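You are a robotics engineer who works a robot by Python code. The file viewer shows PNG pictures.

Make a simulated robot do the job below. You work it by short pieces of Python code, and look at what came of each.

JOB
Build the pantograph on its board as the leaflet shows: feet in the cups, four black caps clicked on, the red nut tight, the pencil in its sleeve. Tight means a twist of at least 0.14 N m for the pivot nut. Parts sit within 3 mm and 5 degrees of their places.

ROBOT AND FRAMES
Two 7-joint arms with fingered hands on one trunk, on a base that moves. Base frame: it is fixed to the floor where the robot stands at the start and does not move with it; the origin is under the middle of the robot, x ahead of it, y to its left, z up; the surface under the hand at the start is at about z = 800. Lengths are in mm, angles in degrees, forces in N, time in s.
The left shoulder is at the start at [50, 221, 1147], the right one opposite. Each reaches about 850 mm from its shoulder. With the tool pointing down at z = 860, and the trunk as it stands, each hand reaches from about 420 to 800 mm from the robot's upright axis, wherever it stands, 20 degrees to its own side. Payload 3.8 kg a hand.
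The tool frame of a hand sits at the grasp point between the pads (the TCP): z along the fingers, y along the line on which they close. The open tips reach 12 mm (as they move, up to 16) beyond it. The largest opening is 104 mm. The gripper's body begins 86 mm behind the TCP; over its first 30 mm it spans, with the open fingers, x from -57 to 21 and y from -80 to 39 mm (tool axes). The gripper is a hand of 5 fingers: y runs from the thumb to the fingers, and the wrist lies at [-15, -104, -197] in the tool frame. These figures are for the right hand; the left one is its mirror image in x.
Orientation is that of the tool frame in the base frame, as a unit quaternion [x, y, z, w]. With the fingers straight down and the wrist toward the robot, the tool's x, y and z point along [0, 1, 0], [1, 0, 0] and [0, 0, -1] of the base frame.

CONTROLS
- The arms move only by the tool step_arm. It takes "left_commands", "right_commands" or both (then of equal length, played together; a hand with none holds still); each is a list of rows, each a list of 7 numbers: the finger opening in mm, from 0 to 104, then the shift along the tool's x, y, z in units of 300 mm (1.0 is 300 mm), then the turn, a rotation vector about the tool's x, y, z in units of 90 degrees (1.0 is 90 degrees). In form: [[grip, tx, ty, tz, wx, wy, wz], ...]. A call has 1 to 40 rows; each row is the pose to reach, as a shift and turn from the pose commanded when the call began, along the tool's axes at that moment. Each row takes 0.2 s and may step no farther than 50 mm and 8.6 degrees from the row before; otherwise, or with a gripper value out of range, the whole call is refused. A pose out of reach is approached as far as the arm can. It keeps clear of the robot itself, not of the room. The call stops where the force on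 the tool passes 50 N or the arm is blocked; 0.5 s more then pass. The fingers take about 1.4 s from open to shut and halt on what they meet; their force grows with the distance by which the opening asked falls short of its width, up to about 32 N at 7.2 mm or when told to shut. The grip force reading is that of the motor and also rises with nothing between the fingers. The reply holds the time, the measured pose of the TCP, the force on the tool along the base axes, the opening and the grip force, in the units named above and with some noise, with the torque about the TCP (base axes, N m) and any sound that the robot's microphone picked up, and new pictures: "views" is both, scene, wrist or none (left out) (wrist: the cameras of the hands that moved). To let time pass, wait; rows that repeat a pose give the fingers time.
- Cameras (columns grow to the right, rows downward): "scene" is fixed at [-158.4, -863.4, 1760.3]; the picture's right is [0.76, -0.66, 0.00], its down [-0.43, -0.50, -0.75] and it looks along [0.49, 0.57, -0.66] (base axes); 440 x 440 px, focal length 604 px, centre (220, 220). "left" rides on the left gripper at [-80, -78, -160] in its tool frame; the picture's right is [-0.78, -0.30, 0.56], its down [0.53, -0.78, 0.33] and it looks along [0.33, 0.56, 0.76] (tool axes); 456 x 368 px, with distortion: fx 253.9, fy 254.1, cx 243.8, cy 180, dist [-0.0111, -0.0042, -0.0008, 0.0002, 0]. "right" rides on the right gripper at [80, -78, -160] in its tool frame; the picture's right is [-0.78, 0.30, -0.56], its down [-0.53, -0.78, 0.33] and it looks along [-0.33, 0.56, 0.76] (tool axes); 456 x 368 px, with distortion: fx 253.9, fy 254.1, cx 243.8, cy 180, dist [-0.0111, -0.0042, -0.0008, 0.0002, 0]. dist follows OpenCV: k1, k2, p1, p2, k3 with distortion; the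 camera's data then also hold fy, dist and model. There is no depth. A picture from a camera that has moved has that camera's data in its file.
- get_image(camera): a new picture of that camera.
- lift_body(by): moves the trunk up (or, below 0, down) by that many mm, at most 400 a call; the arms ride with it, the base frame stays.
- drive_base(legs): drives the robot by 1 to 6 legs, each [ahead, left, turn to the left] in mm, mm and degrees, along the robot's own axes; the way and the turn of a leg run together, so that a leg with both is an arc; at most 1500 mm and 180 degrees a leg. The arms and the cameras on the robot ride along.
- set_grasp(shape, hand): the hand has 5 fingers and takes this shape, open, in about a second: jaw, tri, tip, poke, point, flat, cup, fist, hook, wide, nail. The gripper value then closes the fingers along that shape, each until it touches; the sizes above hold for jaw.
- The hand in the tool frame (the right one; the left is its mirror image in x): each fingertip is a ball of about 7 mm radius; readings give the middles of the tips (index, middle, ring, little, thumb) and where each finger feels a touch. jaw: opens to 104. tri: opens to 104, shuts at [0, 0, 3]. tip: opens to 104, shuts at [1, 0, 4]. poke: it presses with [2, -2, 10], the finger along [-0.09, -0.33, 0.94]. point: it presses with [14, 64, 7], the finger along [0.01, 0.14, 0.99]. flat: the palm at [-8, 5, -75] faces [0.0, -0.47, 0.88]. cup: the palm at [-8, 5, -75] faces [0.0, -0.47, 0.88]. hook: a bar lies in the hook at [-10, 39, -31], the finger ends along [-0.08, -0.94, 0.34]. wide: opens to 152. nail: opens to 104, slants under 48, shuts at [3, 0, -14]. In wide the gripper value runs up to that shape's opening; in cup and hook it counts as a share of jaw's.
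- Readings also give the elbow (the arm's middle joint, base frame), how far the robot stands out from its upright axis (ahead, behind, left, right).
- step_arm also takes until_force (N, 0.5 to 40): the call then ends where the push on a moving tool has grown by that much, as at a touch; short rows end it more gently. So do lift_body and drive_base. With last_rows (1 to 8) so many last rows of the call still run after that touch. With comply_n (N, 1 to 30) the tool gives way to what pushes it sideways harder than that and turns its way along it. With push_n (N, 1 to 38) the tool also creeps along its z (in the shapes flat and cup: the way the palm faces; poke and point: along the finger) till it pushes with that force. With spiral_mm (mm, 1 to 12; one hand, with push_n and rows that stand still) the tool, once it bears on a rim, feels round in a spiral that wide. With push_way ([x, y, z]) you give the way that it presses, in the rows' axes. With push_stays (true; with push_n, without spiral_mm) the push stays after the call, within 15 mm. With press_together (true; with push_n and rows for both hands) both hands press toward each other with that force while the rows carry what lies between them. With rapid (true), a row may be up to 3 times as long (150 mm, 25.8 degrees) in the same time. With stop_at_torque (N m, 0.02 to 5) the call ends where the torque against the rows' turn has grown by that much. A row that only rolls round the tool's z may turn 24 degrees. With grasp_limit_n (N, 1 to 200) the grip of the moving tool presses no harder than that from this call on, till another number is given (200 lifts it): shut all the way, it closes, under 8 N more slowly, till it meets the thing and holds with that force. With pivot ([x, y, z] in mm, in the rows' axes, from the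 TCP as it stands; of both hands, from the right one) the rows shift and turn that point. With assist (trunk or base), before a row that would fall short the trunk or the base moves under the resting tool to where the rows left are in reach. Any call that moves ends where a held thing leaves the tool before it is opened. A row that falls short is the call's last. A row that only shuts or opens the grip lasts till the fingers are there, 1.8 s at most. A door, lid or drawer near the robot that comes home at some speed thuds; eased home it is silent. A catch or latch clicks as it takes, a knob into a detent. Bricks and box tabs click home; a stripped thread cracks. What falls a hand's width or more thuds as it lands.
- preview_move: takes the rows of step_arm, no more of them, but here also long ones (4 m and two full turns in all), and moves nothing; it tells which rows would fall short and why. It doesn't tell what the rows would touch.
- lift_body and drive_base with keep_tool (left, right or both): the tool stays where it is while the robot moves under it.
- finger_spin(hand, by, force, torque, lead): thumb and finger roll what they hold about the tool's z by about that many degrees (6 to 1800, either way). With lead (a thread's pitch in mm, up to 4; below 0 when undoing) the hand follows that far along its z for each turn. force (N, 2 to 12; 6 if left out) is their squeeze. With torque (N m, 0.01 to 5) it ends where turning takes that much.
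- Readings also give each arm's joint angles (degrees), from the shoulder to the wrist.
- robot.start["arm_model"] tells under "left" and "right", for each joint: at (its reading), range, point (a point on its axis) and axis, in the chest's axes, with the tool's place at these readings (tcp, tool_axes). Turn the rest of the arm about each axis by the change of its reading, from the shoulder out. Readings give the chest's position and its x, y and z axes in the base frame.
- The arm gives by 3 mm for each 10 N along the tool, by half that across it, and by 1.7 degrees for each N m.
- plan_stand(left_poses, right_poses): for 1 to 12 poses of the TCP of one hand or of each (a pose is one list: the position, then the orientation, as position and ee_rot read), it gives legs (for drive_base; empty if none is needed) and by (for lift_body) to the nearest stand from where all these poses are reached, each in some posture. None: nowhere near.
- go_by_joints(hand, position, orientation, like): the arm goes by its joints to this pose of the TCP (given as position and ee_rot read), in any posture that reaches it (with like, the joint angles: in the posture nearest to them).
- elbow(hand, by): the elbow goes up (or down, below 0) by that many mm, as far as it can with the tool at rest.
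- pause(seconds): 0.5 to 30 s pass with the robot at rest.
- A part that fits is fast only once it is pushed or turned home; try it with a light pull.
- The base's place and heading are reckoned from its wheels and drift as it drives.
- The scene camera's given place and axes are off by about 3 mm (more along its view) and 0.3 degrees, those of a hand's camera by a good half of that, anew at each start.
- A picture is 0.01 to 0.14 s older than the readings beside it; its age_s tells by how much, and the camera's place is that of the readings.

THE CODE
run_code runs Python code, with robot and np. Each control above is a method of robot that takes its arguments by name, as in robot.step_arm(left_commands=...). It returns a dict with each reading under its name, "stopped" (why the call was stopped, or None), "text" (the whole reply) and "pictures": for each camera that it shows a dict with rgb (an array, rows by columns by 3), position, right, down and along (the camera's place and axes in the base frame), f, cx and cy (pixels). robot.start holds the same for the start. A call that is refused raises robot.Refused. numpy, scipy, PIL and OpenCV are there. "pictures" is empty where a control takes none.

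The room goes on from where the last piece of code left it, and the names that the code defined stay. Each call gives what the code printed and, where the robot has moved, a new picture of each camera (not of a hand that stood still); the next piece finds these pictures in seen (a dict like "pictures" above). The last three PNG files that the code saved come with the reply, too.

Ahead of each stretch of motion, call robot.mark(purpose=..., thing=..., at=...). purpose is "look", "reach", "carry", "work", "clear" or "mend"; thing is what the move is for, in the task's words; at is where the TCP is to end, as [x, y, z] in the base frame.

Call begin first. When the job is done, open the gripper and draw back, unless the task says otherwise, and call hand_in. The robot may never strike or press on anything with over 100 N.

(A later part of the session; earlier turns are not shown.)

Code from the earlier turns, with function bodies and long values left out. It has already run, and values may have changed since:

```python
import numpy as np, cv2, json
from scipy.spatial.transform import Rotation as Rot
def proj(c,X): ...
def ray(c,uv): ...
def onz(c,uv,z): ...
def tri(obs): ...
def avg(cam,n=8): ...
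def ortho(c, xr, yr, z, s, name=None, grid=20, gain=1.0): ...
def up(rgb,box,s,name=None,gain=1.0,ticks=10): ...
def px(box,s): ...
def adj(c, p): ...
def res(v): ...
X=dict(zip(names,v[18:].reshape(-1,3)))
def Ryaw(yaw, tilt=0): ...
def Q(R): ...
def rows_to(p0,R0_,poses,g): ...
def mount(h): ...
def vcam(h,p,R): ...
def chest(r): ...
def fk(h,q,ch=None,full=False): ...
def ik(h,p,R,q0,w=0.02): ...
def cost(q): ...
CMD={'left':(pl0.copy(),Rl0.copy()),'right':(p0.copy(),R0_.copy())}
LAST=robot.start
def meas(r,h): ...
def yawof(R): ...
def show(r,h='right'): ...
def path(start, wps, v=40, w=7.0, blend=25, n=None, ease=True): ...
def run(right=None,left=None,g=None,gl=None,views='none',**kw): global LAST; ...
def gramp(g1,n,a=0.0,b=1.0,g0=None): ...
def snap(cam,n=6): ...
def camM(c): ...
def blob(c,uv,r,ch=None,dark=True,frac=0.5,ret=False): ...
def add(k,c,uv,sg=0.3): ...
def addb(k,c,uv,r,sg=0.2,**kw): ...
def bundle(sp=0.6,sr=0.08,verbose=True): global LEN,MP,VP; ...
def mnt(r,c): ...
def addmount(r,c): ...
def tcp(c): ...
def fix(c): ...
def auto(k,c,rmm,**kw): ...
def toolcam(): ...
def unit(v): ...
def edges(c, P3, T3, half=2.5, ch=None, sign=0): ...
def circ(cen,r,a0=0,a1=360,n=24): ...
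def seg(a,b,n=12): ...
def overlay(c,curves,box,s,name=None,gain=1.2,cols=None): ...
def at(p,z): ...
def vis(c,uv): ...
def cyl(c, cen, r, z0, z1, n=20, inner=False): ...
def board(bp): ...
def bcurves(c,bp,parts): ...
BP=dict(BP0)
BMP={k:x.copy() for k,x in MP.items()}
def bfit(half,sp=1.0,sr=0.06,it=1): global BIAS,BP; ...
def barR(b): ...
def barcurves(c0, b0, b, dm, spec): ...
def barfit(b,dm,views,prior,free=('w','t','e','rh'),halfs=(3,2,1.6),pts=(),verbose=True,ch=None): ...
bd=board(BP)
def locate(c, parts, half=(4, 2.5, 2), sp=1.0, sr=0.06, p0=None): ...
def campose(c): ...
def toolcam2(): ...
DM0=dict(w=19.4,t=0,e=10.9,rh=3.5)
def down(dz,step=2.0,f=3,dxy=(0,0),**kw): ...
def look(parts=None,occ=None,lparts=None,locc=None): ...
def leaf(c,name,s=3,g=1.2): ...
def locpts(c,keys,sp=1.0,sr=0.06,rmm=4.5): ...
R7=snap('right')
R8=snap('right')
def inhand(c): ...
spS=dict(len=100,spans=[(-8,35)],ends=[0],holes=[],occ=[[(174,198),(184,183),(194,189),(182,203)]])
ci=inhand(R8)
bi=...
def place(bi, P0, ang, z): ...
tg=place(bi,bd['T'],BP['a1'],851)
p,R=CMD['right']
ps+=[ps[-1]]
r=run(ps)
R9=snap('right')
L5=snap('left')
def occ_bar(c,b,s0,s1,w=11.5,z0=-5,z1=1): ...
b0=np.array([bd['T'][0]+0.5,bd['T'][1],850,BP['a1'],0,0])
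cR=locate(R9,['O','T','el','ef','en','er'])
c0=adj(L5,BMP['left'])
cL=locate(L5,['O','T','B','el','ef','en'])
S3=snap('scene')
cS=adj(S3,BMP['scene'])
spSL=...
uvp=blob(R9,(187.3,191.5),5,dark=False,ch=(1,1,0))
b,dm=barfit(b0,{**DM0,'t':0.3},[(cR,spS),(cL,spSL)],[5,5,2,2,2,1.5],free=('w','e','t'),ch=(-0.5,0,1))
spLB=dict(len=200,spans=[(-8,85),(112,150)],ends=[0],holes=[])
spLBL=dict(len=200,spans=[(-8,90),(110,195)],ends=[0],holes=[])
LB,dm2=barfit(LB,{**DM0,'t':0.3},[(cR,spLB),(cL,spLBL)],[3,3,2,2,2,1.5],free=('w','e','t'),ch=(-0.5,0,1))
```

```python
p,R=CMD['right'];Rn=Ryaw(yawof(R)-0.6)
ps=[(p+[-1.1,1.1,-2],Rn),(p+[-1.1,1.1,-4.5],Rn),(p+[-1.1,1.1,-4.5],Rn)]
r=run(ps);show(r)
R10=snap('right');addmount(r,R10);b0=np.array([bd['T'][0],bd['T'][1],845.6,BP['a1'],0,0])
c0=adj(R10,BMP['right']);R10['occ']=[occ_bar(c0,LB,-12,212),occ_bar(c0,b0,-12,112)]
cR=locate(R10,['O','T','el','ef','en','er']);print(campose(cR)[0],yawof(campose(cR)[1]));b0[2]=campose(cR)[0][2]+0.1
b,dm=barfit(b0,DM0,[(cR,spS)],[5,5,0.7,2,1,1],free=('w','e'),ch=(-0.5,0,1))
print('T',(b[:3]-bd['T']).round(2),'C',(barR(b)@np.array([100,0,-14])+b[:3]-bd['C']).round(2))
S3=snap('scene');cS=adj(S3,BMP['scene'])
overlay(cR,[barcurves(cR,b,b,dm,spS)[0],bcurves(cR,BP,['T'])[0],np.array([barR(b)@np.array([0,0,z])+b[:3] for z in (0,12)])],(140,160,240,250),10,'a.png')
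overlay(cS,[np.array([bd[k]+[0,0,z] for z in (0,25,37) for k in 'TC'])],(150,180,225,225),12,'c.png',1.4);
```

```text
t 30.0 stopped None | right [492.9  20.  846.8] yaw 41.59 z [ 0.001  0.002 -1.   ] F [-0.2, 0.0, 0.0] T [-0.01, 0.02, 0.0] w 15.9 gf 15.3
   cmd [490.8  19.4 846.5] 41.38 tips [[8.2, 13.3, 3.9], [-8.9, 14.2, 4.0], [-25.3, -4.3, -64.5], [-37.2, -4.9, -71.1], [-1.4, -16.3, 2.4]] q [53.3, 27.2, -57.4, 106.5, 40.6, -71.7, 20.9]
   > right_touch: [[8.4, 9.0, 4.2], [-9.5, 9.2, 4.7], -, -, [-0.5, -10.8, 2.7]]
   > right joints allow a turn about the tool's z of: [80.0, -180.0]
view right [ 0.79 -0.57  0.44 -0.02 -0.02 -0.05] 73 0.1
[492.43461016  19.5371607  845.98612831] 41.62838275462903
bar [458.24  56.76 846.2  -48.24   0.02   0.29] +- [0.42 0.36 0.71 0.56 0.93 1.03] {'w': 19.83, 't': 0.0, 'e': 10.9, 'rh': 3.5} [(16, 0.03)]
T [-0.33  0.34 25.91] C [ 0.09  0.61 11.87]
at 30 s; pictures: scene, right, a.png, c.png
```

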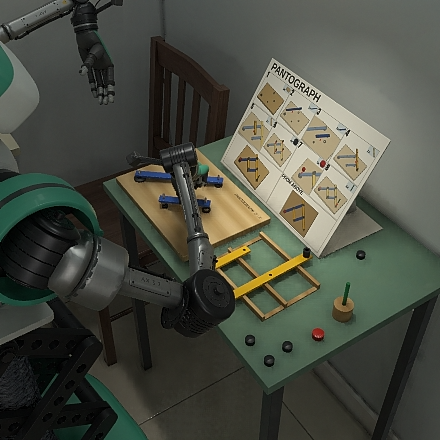

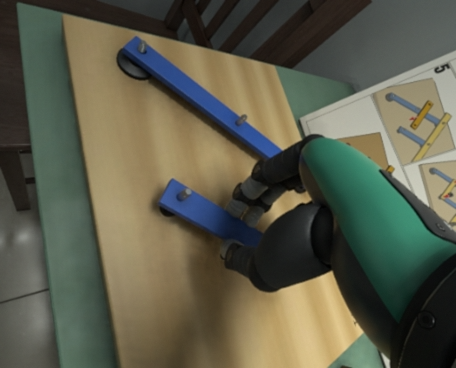

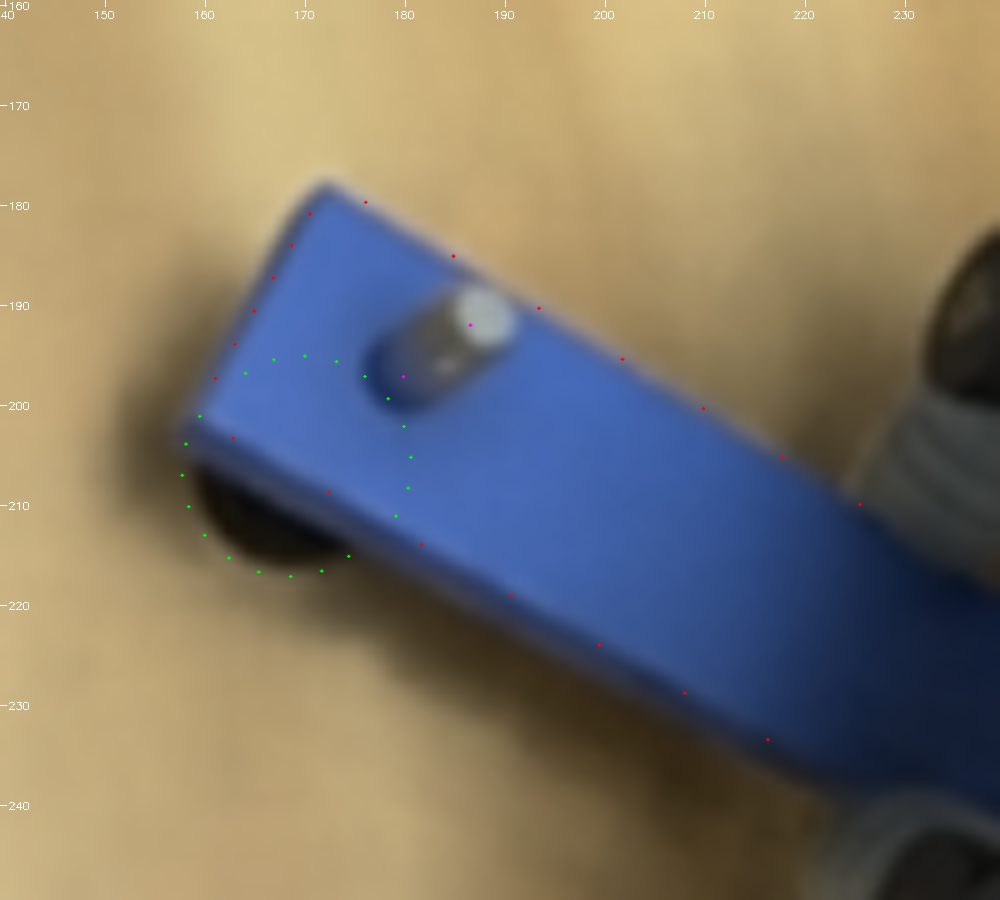

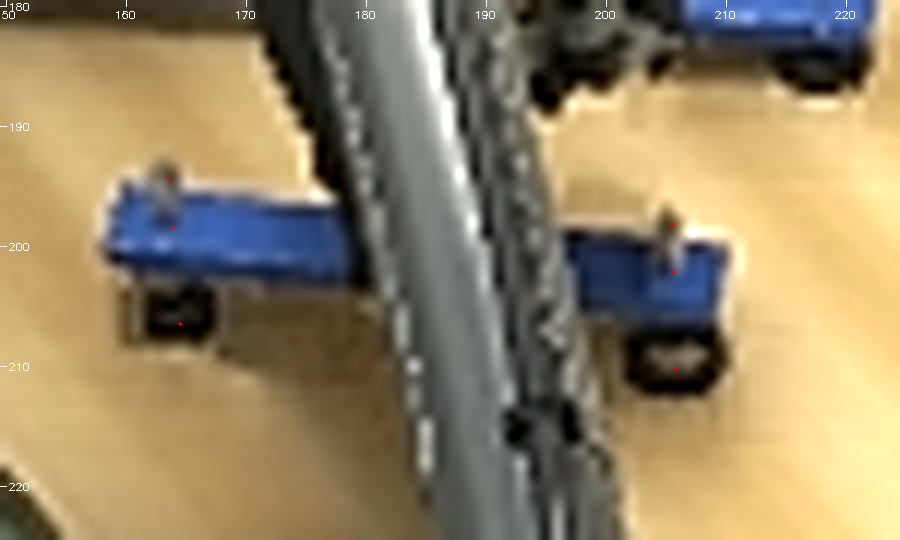

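```python
def down(dz,step=2.0,f=3,dxy=(0,0),R=None,**kw):
    p,R0c=CMD['right'];R=R0c if R is None else R;n=int(np.ceil(dz/step))
    r=run([(p+[dxy[0],dxy[1],-dz*(i+1)/n],R) for i in range(n)],until_force=f,**kw)
    if r['stopped']: CMD['right']=(np.array([p[0]+dxy[0],p[1]+dxy[1],r['right_position'][2]]),R)
    return r
r=down(11,1.6,3,(-0.1,-0.6),Ryaw(41.2));show(r)
R11=snap('right');addmount(r,R11);b0=np.array([bd['T'][0],bd['T'][1],839,BP['a1'],0,0])
c0=adj(R11,BMP['right']);R11['occ']=[occ_bar(c0,LB,-12,212),occ_bar(c0,b0,-12,112)]
cR=locate(R11,['O','el','ef','en','er']);print(campose(cR)[0],yawof(campose(cR)[1]));b0[2]=campose(cR)[0][2]+0.1
b,dm=barfit(b0,DM0,[(cR,spS)],[5,5,0.7,2,1,1],free=('w','e'),ch=(-0.5,0,1))
print('T',(b[:3]-bd['T']).round(2),'C',(barR(b)@np.array([100,0,0])+b[:3]-bd['C']).round(2))
S3=snap('scene');cS=adj(S3,BMP['scene'])
overlay(cR,[barcurves(cR,b,b,dm,spS)[0],bcurves(cR,BP,['T'])[0],np.array([barR(b)@np.array([0,0,z])+b[:3] for z in (0,12)])],(140,160,240,250),10,'a.png')
overlay(cS,[np.array([bd[k]+[0,0,z] for z in (0,18.2,31) for k in 'TCB'])],(150,170,225,225),12,'c.png',1.4);
```

```text
t 31.7 stopped stopped in row 6 (right hand): the force on the tool changed by as much as was asked; the commanded pose now lies on the row's line, as far along as the tool got | right [492.   18.7 841.3] yaw 41.07 z [ 0.002 -0.001 -1.   ] F [1.2, -0.4, 2.1] T [0.04, 0.0, -0.01] w 15.7 gf 15.2
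   cmd [490.7  18.8 841.3] 41.20 tips [[8.2, 13.3, 3.9], [-8.8, 14.2, 2.9], [-25.3, -4.3, -64.5], [-37.2, -4.9, -71.1], [-1.4, -16.3, 2.4]] q [52.6, 27.5, -57.6, 106.6, 39.8, -71.2, 21.3]
   > right_touch: [[7.5, 8.5, 4.4], [-9.0, 9.6, 3.5], -, -, [-0.7, -11.3, 2.0]]
   > right joints allow a turn about the tool's z of: [150.0, -180.0]
   > stopped in row 6 (right hand): the force on the tool changed by as much as was asked; the commanded pose now lies on the row's line, as far along as the tool got
view right [ 0.3  -0.11  0.05  0.04 -0.   -0.08] 66 0.1
[492.02159686  17.72282171 841.17767528] 41.13959936277231
bar [458.5   55.06 841.39 -48.67   0.09   0.33] +- [0.43 0.36 0.71 0.57 0.94 1.06] {'w': 19.92, 't': 0.0, 'e': 10.89, 'rh': 3.5} [(16, 0.01)]
T [-0.07 -1.36 21.11] C [-0.24 -1.63 20.94]
at 32 s; pictures: scene, right, a.png, c.png
```

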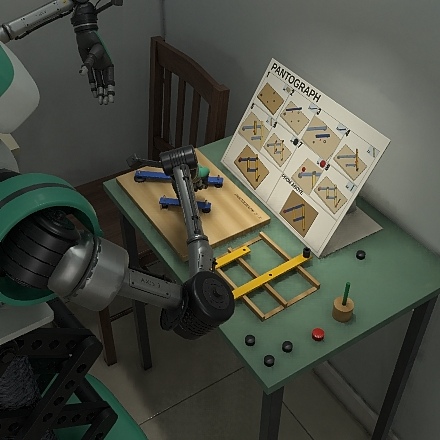

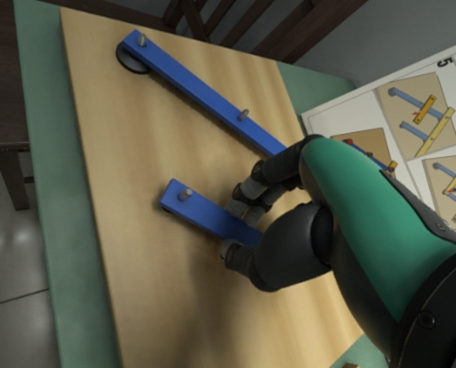

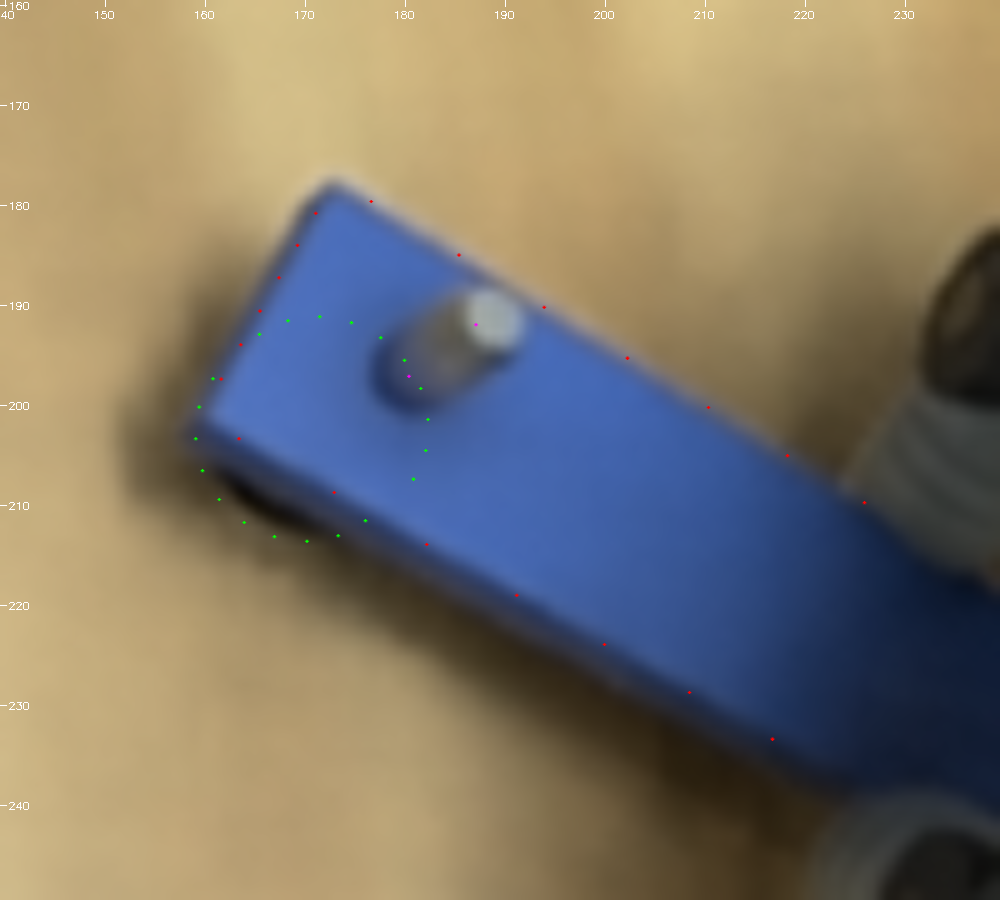

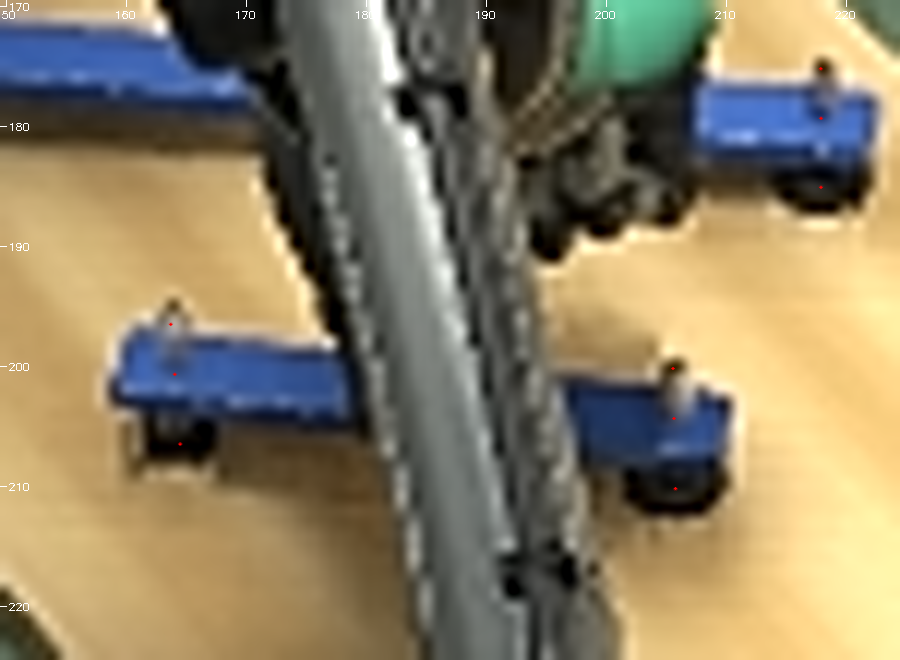

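```python
robot.mark(purpose='work',thing='short blue bar: feet into the cups',at=[491,20,838.5])
p,R=CMD['right']
r=run([(p+[0,y,0],R) for y in (0.4,0.8,1.1,1.1,1.1,1.1,1.1,1.1)],push_n=3);show(r)
CMD['right']=(at(CMD['right'][0],r['right_position'][2]),R)
def chk_sb():
    R11=snap('right');addmount(LAST,R11);b0=np.array([bd['T'][0],bd['T'][1],839,BP['a1'],0,0])
    c0=adj(R11,BMP['right']);R11['occ']=[occ_bar(c0,LB,-12,212),occ_bar(c0,b0,-12,112)]
    cR=locate(R11,['O','el','ef','en','er']);print(campose(cR)[0],yawof(campose(cR)[1]));b0[2]=campose(cR)[0][2]+0.1
    b,dm=barfit(b0,DM0,[(cR,spS)],[5,5,0.7,2,1,1],free=('w','e'),ch=(-0.5,0,1))
    print('T',(b[:3]-bd['T']).round(2),'C',(barR(b)@np.array([100,0,0])+b[:3]-bd['C']).round(2))
    S3=snap('scene');cS=adj(S3,BMP['scene'])
    overlay(cR,[barcurves(cR,b,b,dm,spS)[0],bcurves(cR,BP,['T'])[0],np.array([barR(b)@np.array([0,0,z])+b[:3] for z in (0,12)])],(140,160,240,250),10,'a.png')
    overlay(cS,[np.array([bd[k]+[0,0,z] for z in (0,18.2,31) for k in 'TCB'])],(150,170,225,225),12,'c.png',1.4);
chk_sb()
```

```text
t 33.5 stopped None | right [492.  19. 839.] yaw 41.07 z [ 0.  0. -1.] F [1.6, -0.3, 1.7] T [-0.01, -0.01, -0.04] w 15.7 gf 14.8
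   cmd [490.7  19.9 841.3] 41.20 tips [[8.2, 13.3, 3.9], [-8.8, 14.2, 2.9], [-25.3, -4.3, -64.5], [-37.2, -4.9, -71.1], [-0.1, -15.8, 1.8]] q [52.5, 27.3, -57.7, 106.3, 39.6, -71.0, 21.3]
   > left_mean force: [0.07, 0.22, -0.36]
   > right_mean force: [2.11, -1.03, 2.21]
   > right_touch: [[7.5, 9.0, 4.5], [-8.9, 9.0, 3.1], -, -, [0.7, -10.7, 2.3]]
   > right joints allow a turn about the tool's z of: [150.0, -180.0]
view right [ 0.33  0.71  0.85 -0.01 -0.03 -0.03] 67 0.1
[492.1192385   18.74532777 839.07852328] 41.128993535132786
bar [458.05  56.17 839.23 -48.26  -0.68   0.26] +- [0.42 0.36 0.69 0.67 1.22 1.  ] {'w': 19.58, 't': 0.0, 'e': 10.9, 'rh': 3.5} [(16, 0.15)]
T [-0.51 -0.25 18.95] C [-0.17 -0.05 20.13]
at 34 s; pictures: scene, a.png, c.png
```

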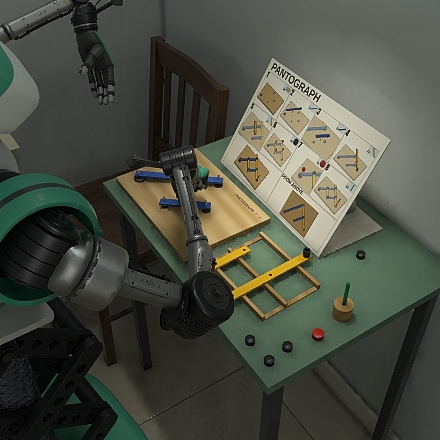

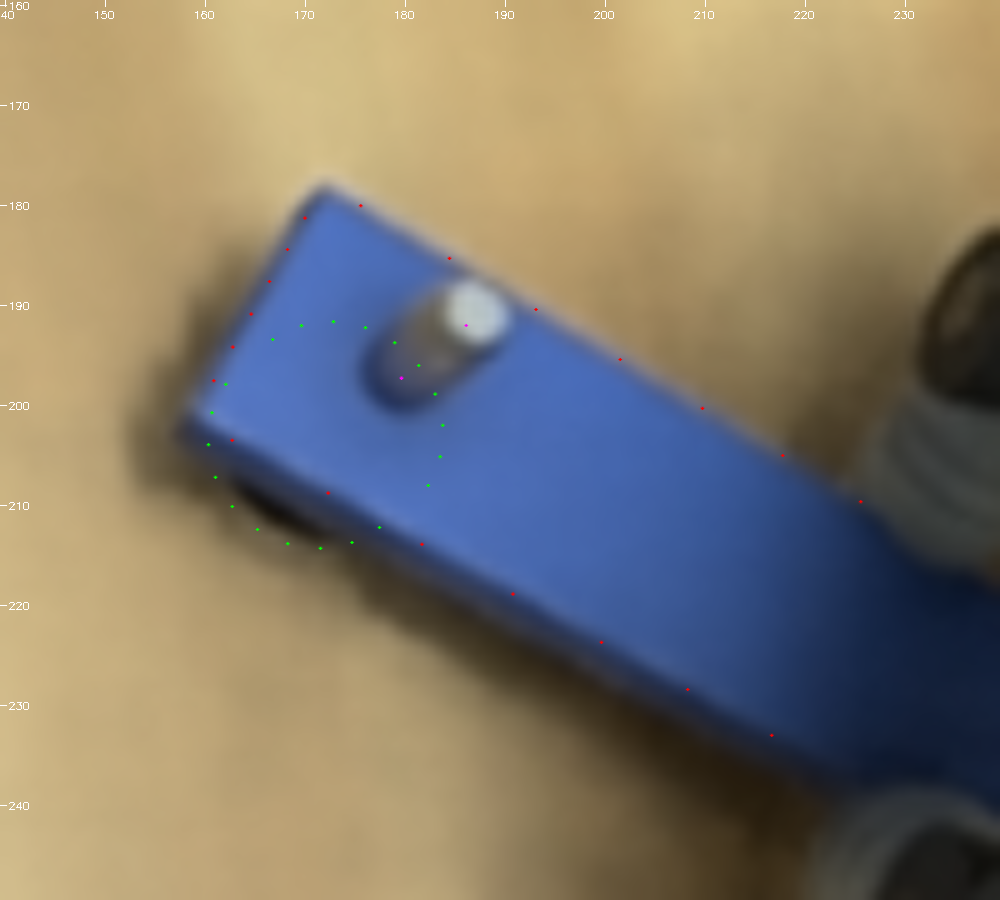

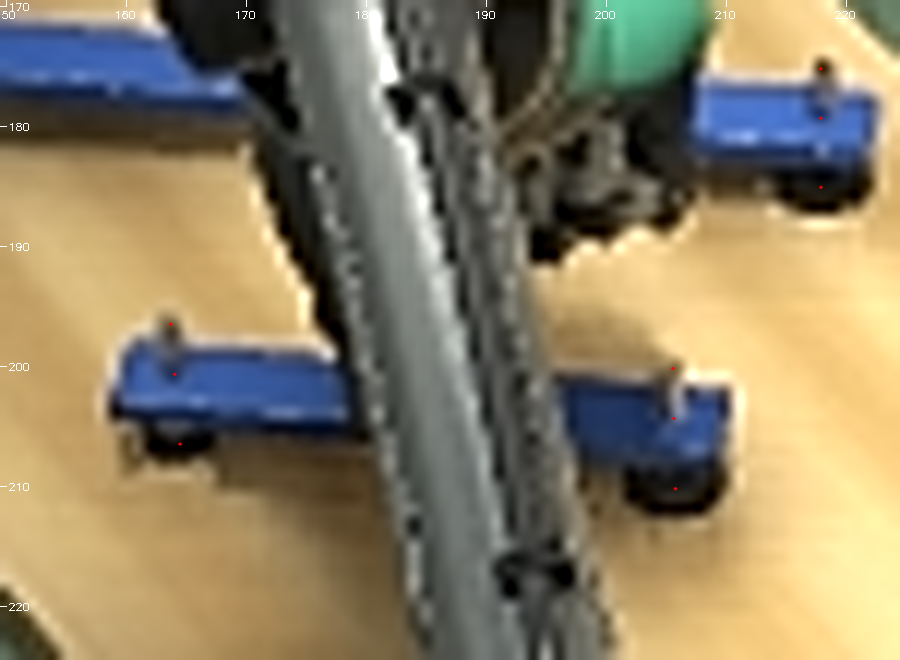

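```python
p,R=CMD['right']
robot.mark(purpose='clear',thing='short blue bar',at=[p[0],p[1],885])
r=run([(p,R)],g=32)
gp=(np.array([442.8,-263.6,822.3]),Ryaw(84.3))
robot.mark(purpose='reach',thing='long yellow bar',at=gp[0].tolist())
ps=path(CMD['right'],[(at(p,890),R),(at(gp[0],882),gp[1]),gp],v=34,blend=24);ps+=[ps[-1]]
print(len(ps),[p.round().tolist() for p,R in ps])
r=run(ps);show(r)
R12=snap('right');addmount(r,R12);print(campose(adj(R12,BMP['right']))[0]);up(R12['rgb'],(100,0,380,300),3.5,'a.png',1.2)
L6=snap('left');up(L6['rgb'],(280,10,456,170),6,'b.png',1.5);S4=snap('scene');up(S4['rgb'],(120,150,240,225),9,'c.png',1.4);
```

```text
15 [[491.0, 20.0, 850.0], [490.0, 18.0, 876.0], [487.0, -1.0, 889.0], [482.0, -33.0, 889.0], [476.0, -65.0, 888.0], [471.0, -97.0, 887.0], [466.0, -129.0, 886.0], [460.0, -162.0, 885.0], [455.0, -194.0, 884.0], [449.0, -226.0, 883.0], [444.0, -254.0, 878.0], [443.0, -264.0, 855.0], [443.0, -264.0, 830.0], [443.0, -264.0, 822.0], [443.0, -264.0, 822.0]]
t 38.5 stopped None | right [ 441.8 -264.8  822. ] yaw 84.16 z [ 0.002  0.002 -1.   ] F [-0.4, -0.4, 0.4] T [0.01, 0.01, -0.01] w 32.9 gf 0.1
   cmd [ 442.8 -263.6  822.3] 84.30 tips [[7.1, 22.8, 3.5], [-8.8, 23.0, 3.6], [-24.7, -7.1, -56.0], [-35.9, -8.2, -62.3], [-0.1, -24.1, 2.9]] q [36.5, 65.6, -36.5, 100.9, 101.4, -71.2, -65.9]
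   > right joints allow a turn about the tool's z of: [200.0, -130.0]
[ 441.86268913 -263.98186011  822.00085524]
at 39 s; pictures: scene, right, a.png, b.png, c.png
```

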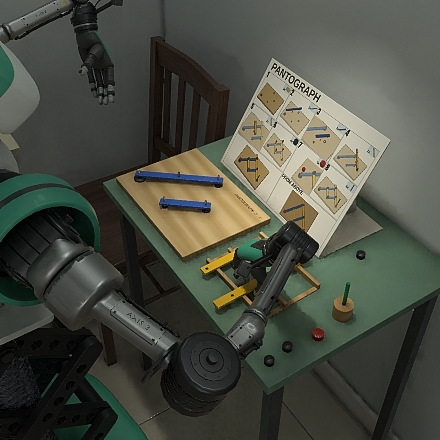

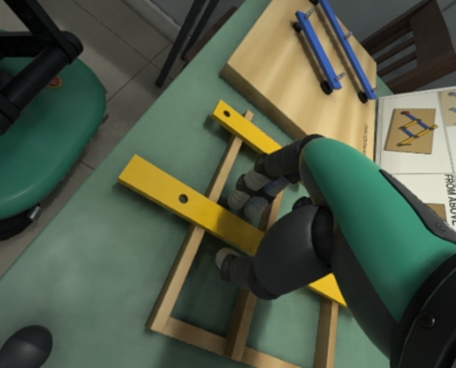

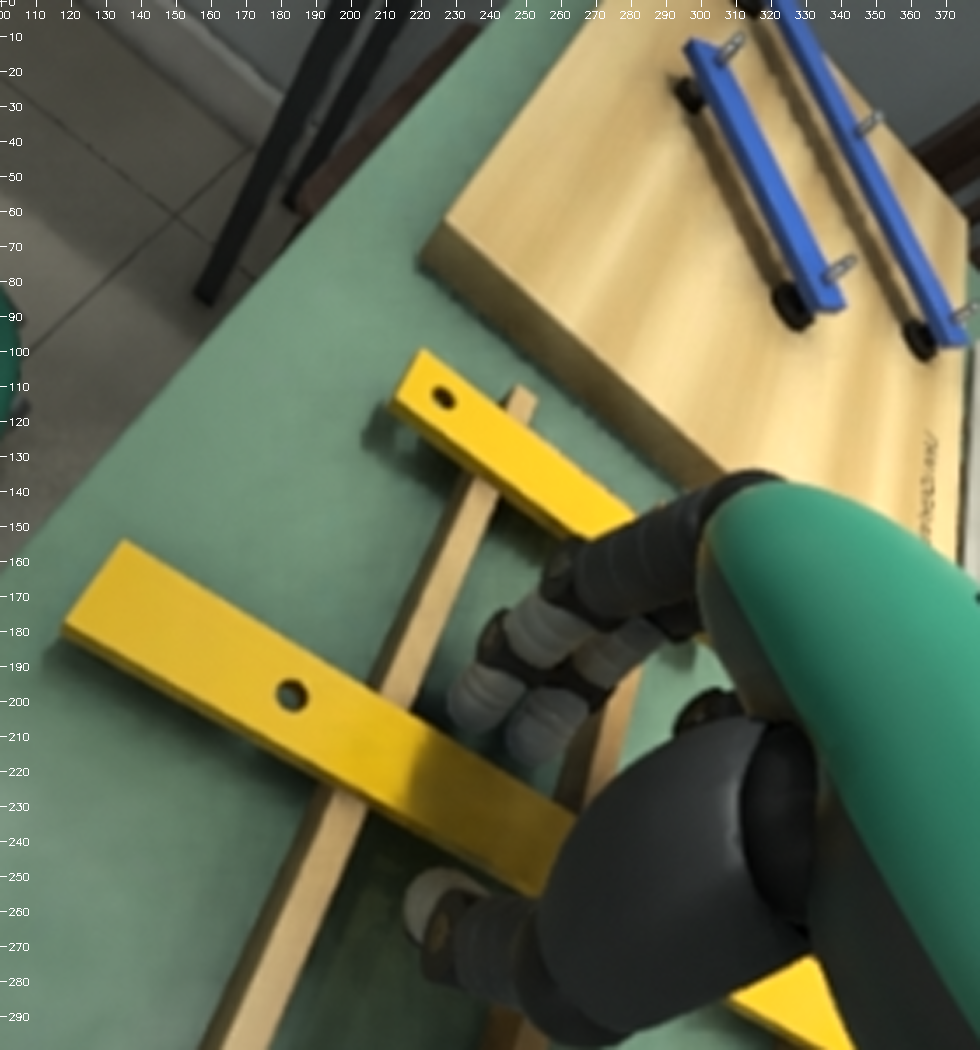

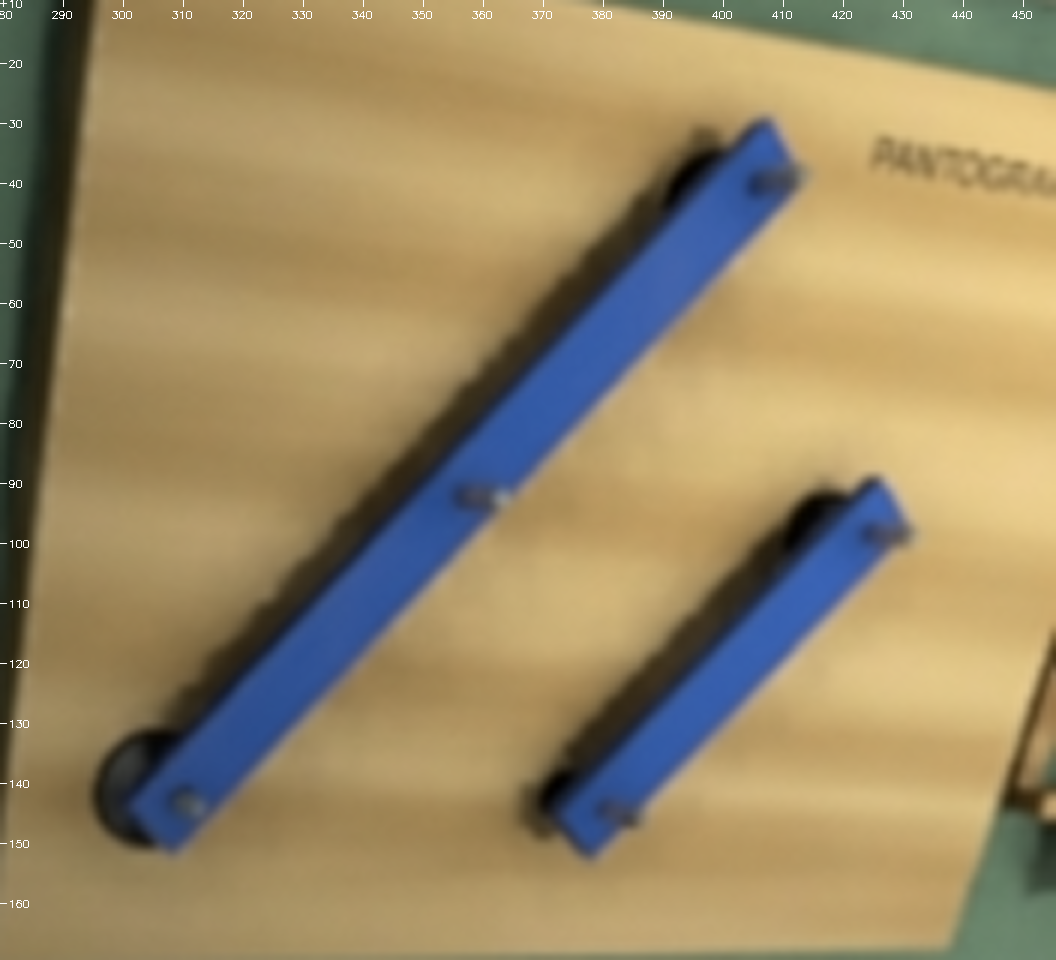

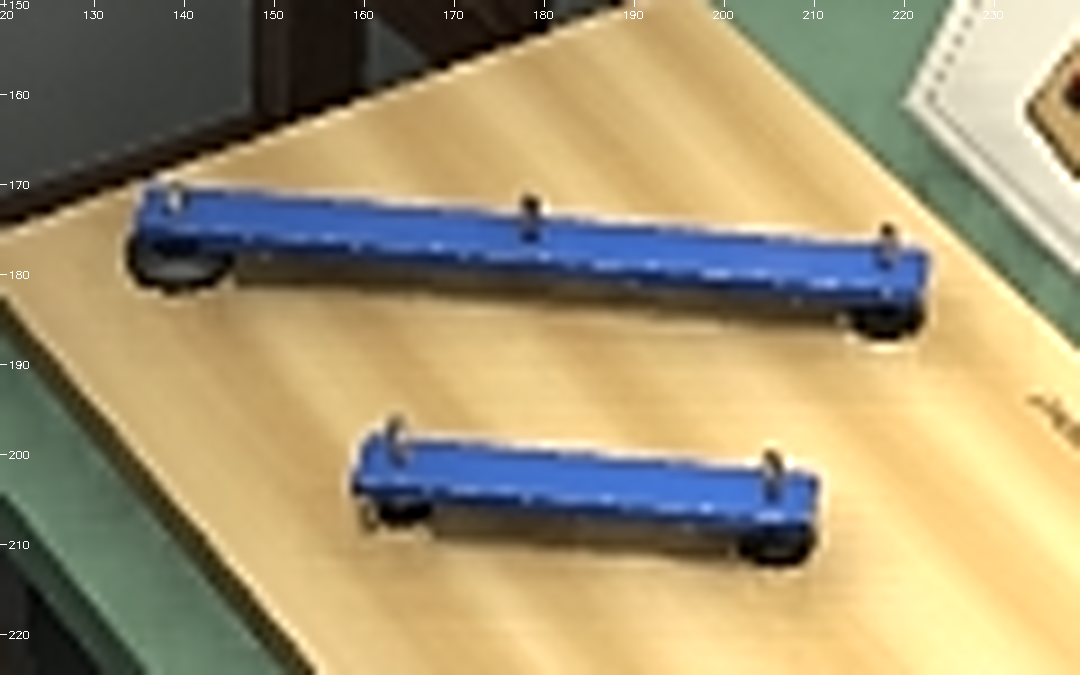

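```python
r=run([CMD['right']],g=0,grasp_limit_n=20);show(r)
R13=snap('right');addmount(r,R13)
ci=inhand(R13);DMY=dict(w=20,t=0,e=11,e0=42,rh=3.4)
spY=dict(len=200,spans=[(-39,30),(100,135)],ends=[0],holes=[0])
bi,dm=barfit([-47.5,0,-0.5,0,0,0],DMY,[(ci,spY)],[5,5,0.7,2,1,1],free=('w','e0','rh'),ch=(1,1,-1))
overlay(ci,[barcurves(ci,bi,bi,dm,spY)[0]],(100,130,380,330),4,'a.png')
SB=np.array([bd['T'][0],bd['T'][1],838.5,BP['a1'],0,0])
c0=adj(L6,BMP['left']);L6['occ']=[occ_bar(c0,LB,-12,212),occ_bar(c0,SB,-12,112)];cL=locate(L6,['O','T','B','C','el','ef','en','er'])
c0=adj(R12,BMP['right']);R12['occ']=[occ_bar(c0,LB,-12,212),occ_bar(c0,SB,-12,112)];cR=locate(R12,['T','B','C','ef','en','er']);print(campose(cR)[0])
cS=adj(S4,BMP['scene'])
def pins(): return dict(A=barR(LB)@[100,0,0]+LB[:3],B=barR(LB)@[200,0,0]+LB[:3],T=SB[:3].copy(),C=barR(SB)@[100,0,0]+SB[:3])
PN=pins();cur_=[np.array([PN[k]+[0,0,z] for k in PN for z in (0,13)])]
overlay(cR,cur_,(280,0,390,110),9,'b.png');overlay(cL,cur_,(340,20,450,160),7,'c.png',1.5);print(PN)
```

```text
t 39.8 stopped None | right [ 441.8 -264.8  822.2] yaw 84.16 z [ 0.002  0.002 -1.   ] F [-1.3, -0.2, -0.6] T [-0.01, 0.01, -0.01] w 15.7 gf 19.8
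   cmd [ 442.8 -263.6  822.3] 84.30 tips [[7.0, 11.9, 3.6], [-8.8, 13.3, 3.7], [-25.1, -7.6, -57.0], [-35.4, -8.7, -63.0], [-0.2, -18.4, 2.8]] q [36.6, 65.6, -36.4, 100.9, 101.4, -71.2, -65.9]
   > left_mean force: [0.07, -0.06, 0.17]
   > right_mean force: [0.13, 0.2, 0.1]
   > right_touch: [[7.3, 6.5, 3.4], [-9.1, 8.3, 4.7], -, -, [0.2, -13.8, 2.8]]
   > right joints allow a turn about the tool's z of: [200.0, -130.0]
bar [-48.03  -2.58  -0.4    1.06  -0.12   0.07] +- [0.16 0.3  0.65 0.37 0.88 0.93] {'w': 20.06, 't': 0.0, 'e': 11.0, 'e0': 42.14, 'rh': 3.26} [(42, 0.06)]
view left [-0.15 -0.41 -1.01  0.01  0.06 -0.09] 100 0.1
view right [ 0.71 -0.23  1.11  0.05  0.01  0.01] 82 0.1
[ 442.73054717 -262.96566885  821.67793262]
{'A': array([543.68229892, 109.87274615, 838.8727971 ]), 'B': array([610.09482256,  35.11066284, 838.95998988]), 'T': array([458.56886955,  56.418715  , 838.5       ]), 'C': array([524.8501404 , -18.45980752, 838.5       ])}
at 40 s; pictures: scene, right, a.png, b.png, c.png
```

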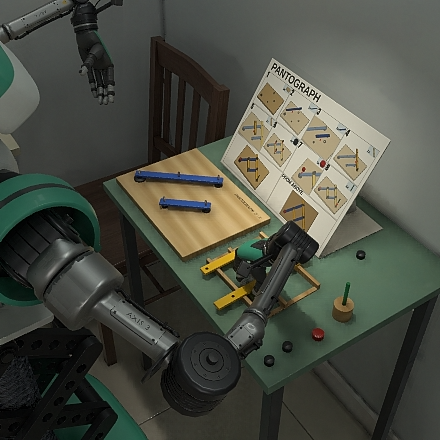

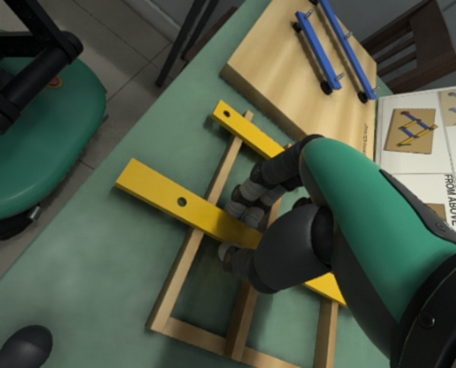

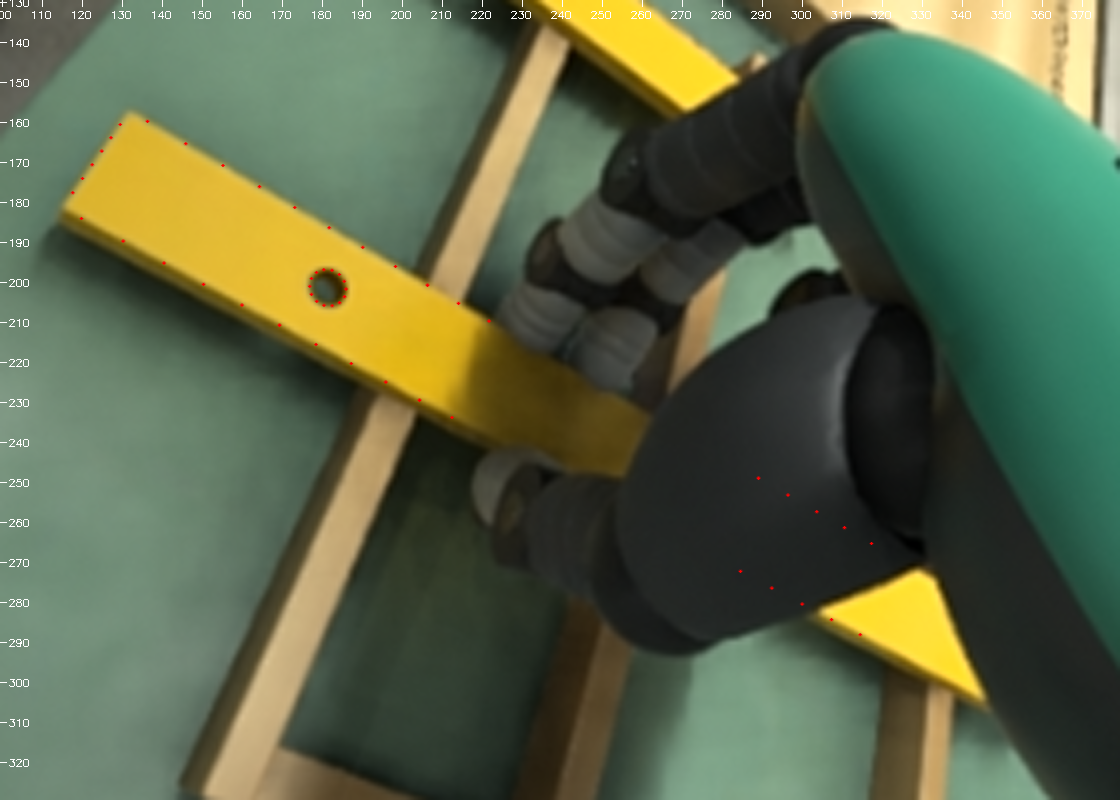

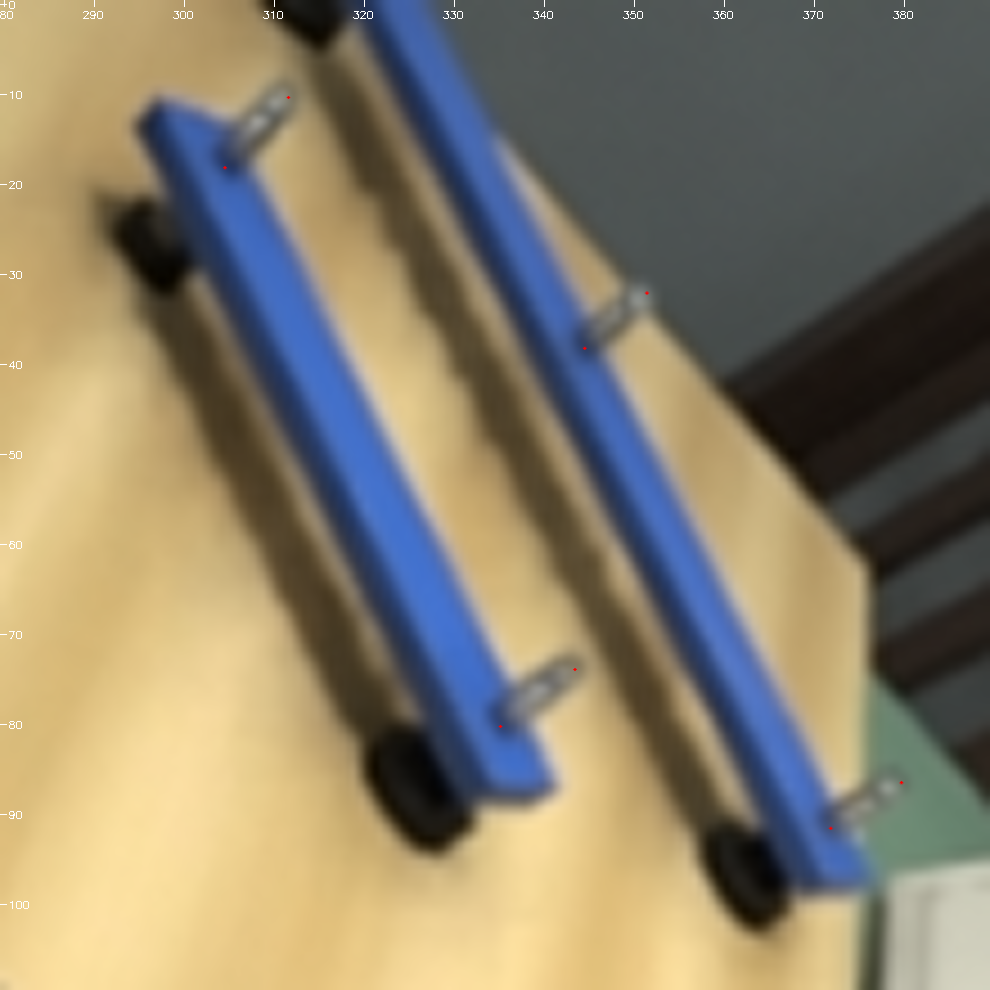

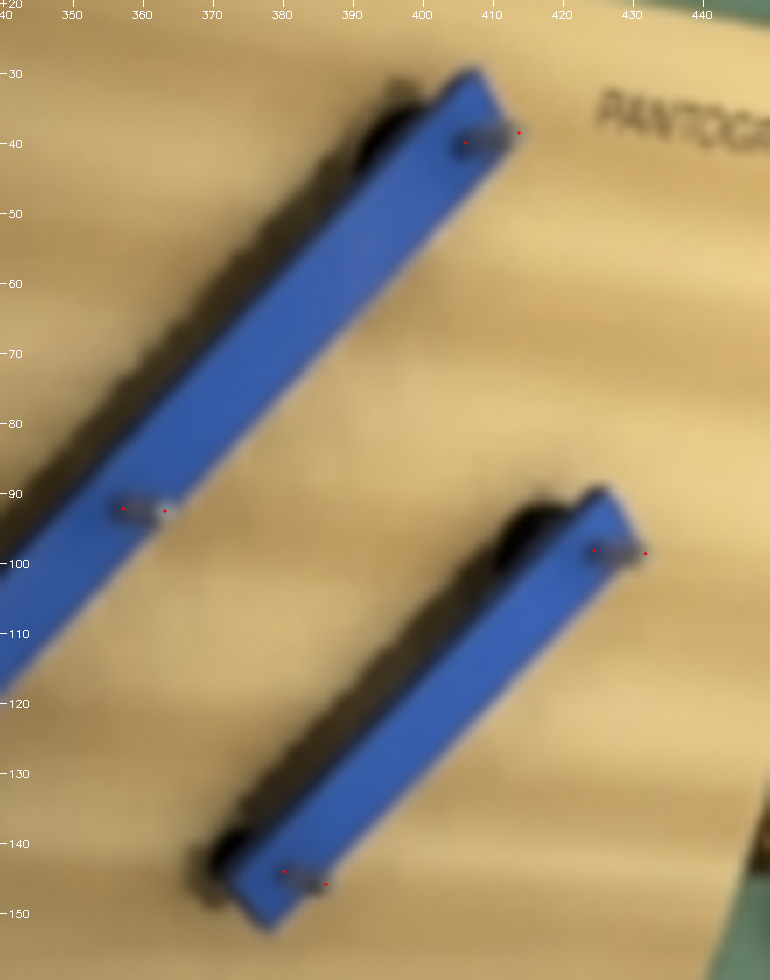

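```python
LB=np.array([476.7,185.0,838.6,-48.47,0,0]);PN=pins();print(PN)
dBC=(PN['C']-PN['B'])[:2];aBC=np.degrees(np.arctan2(dBC[1],dBC[0]));print(aBC,np.linalg.norm(dBC))
bi[3]=1.0
tg=place(bi,PN['B'],aBC,861);print(tg[0],yawof(tg[1]))
p,R=CMD['right']
mid=(np.array([(p[0]+tg[0][0])/2-15,(p[1]+tg[0][1])/2,888]),Ryaw((yawof(R)+yawof(tg[1]))/2))
ps=path(CMD['right'],[(at(p,888),R),mid,(at(tg[0],888),tg[1]),tg],v=30,w=7,blend=20);ps+=[ps[-1]]
print(len(ps),[(p.round().tolist(),round(yawof(R))) for p,R in ps])
pv=robot.preview_move(right_commands=rows_to(*CMD['right'],ps,0));print(pv['text'])
if 'fall short' not in pv['text']:
    robot.mark(purpose='carry',thing='long yellow bar',at=[tg[0][0],tg[0][1],843])
    r=run(ps);show(r)
    R14=snap('right');addmount(r,R14);L7=snap('left');S5=snap('scene')
    up(R14['rgb'],(60,40,380,330),3.5,'a.png',1.2);up(L7['rgb'],(280,10,456,170),6,'b.png',1.5);up(S5['rgb'],(130,140,260,250),8,'c.png',1.4);
```

```text
{'A': array([543.00121097, 110.13913289, 838.6       ]), 'B': array([609.30242193,  35.27826578, 838.6       ]), 'T': array([458.56886955,  56.418715  , 838.5       ]), 'C': array([524.8501404 , -18.45980752, 838.5       ])}
-147.53087823032965 100.09979209470636
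[569.68437734   8.0034113  861.        ] -58.53087823032965
27 [([443.0, -264.0, 832.0], 84), ([443.0, -264.0, 857.0], 84), ([444.0, -261.0, 882.0], 83), ([447.0, -251.0, 888.0], 78), ([452.0, -238.0, 888.0], 71), ([456.0, -226.0, 888.0], 64), ([461.0, -213.0, 888.0], 57), ([466.0, -200.0, 888.0], 51), ([470.0, -187.0, 888.0], 44), ([475.0, -174.0, 888.0], 37), ([479.0, -161.0, 888.0], 30), ([484.0, -148.0, 888.0], 24), ([489.0, -135.0, 888.0], 17), ([495.0, -122.0, 888.0], 10), ([502.0, -109.0, 888.0], 3), ([509.0, -96.0, 888.0], -4), ([517.0, -83.0, 888.0], -10), ([524.0, -70.0, 888.0], -17), ([532.0, -58.0, 888.0], -24), ([539.0, -45.0, 888.0], -31), ([547.0, -32.0, 888.0], -38), ([554.0, -19.0, 888.0], -44), ([562.0, -6.0, 888.0], -51), ([568.0, 5.0, 883.0], -57), ([570.0, 8.0, 868.0], -59), ([570.0, 8.0, 861.0], -59), ([570.0, 8.0, 861.0], -59)]
every row is in reach
right fingertips at the last pose, as now bent (base frame): [[583.0, 1.0, 858.0], [569.0, -8.0, 858.0], [545.0, 0.0, 919.0], [535.0, -5.0, 925.0], [561.0, 23.0, 859.0]]
t 45.5 stopped None | right [569.5   8.1 860.4] yaw -58.79 z [ 0.001  0.002 -1.   ] F [0.4, 0.3, -0.1] T [-0.01, 0.02, 0.01] w 11.5 gf 19.7
   cmd [569.7   8.  861. ] -58.53 tips [[7.0, 11.9, 3.6], [-8.4, 11.7, 3.8], [-24.9, -3.2, -66.1], [-37.4, -5.9, -70.0], [1.4, -16.2, 2.3]] q [73.2, -1.8, -69.6, 65.2, 23.8, -112.7, 110.0]
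   > right_touch: [[8.3, 7.2, 4.1], [-8.3, 6.7, 4.3], -, -, [1.1, -13.3, 3.3]]
   > right joints allow a turn about the tool's z of: [30.0, -180.0]
at 46 s; pictures: scene, right, a.png, b.png, c.png
```

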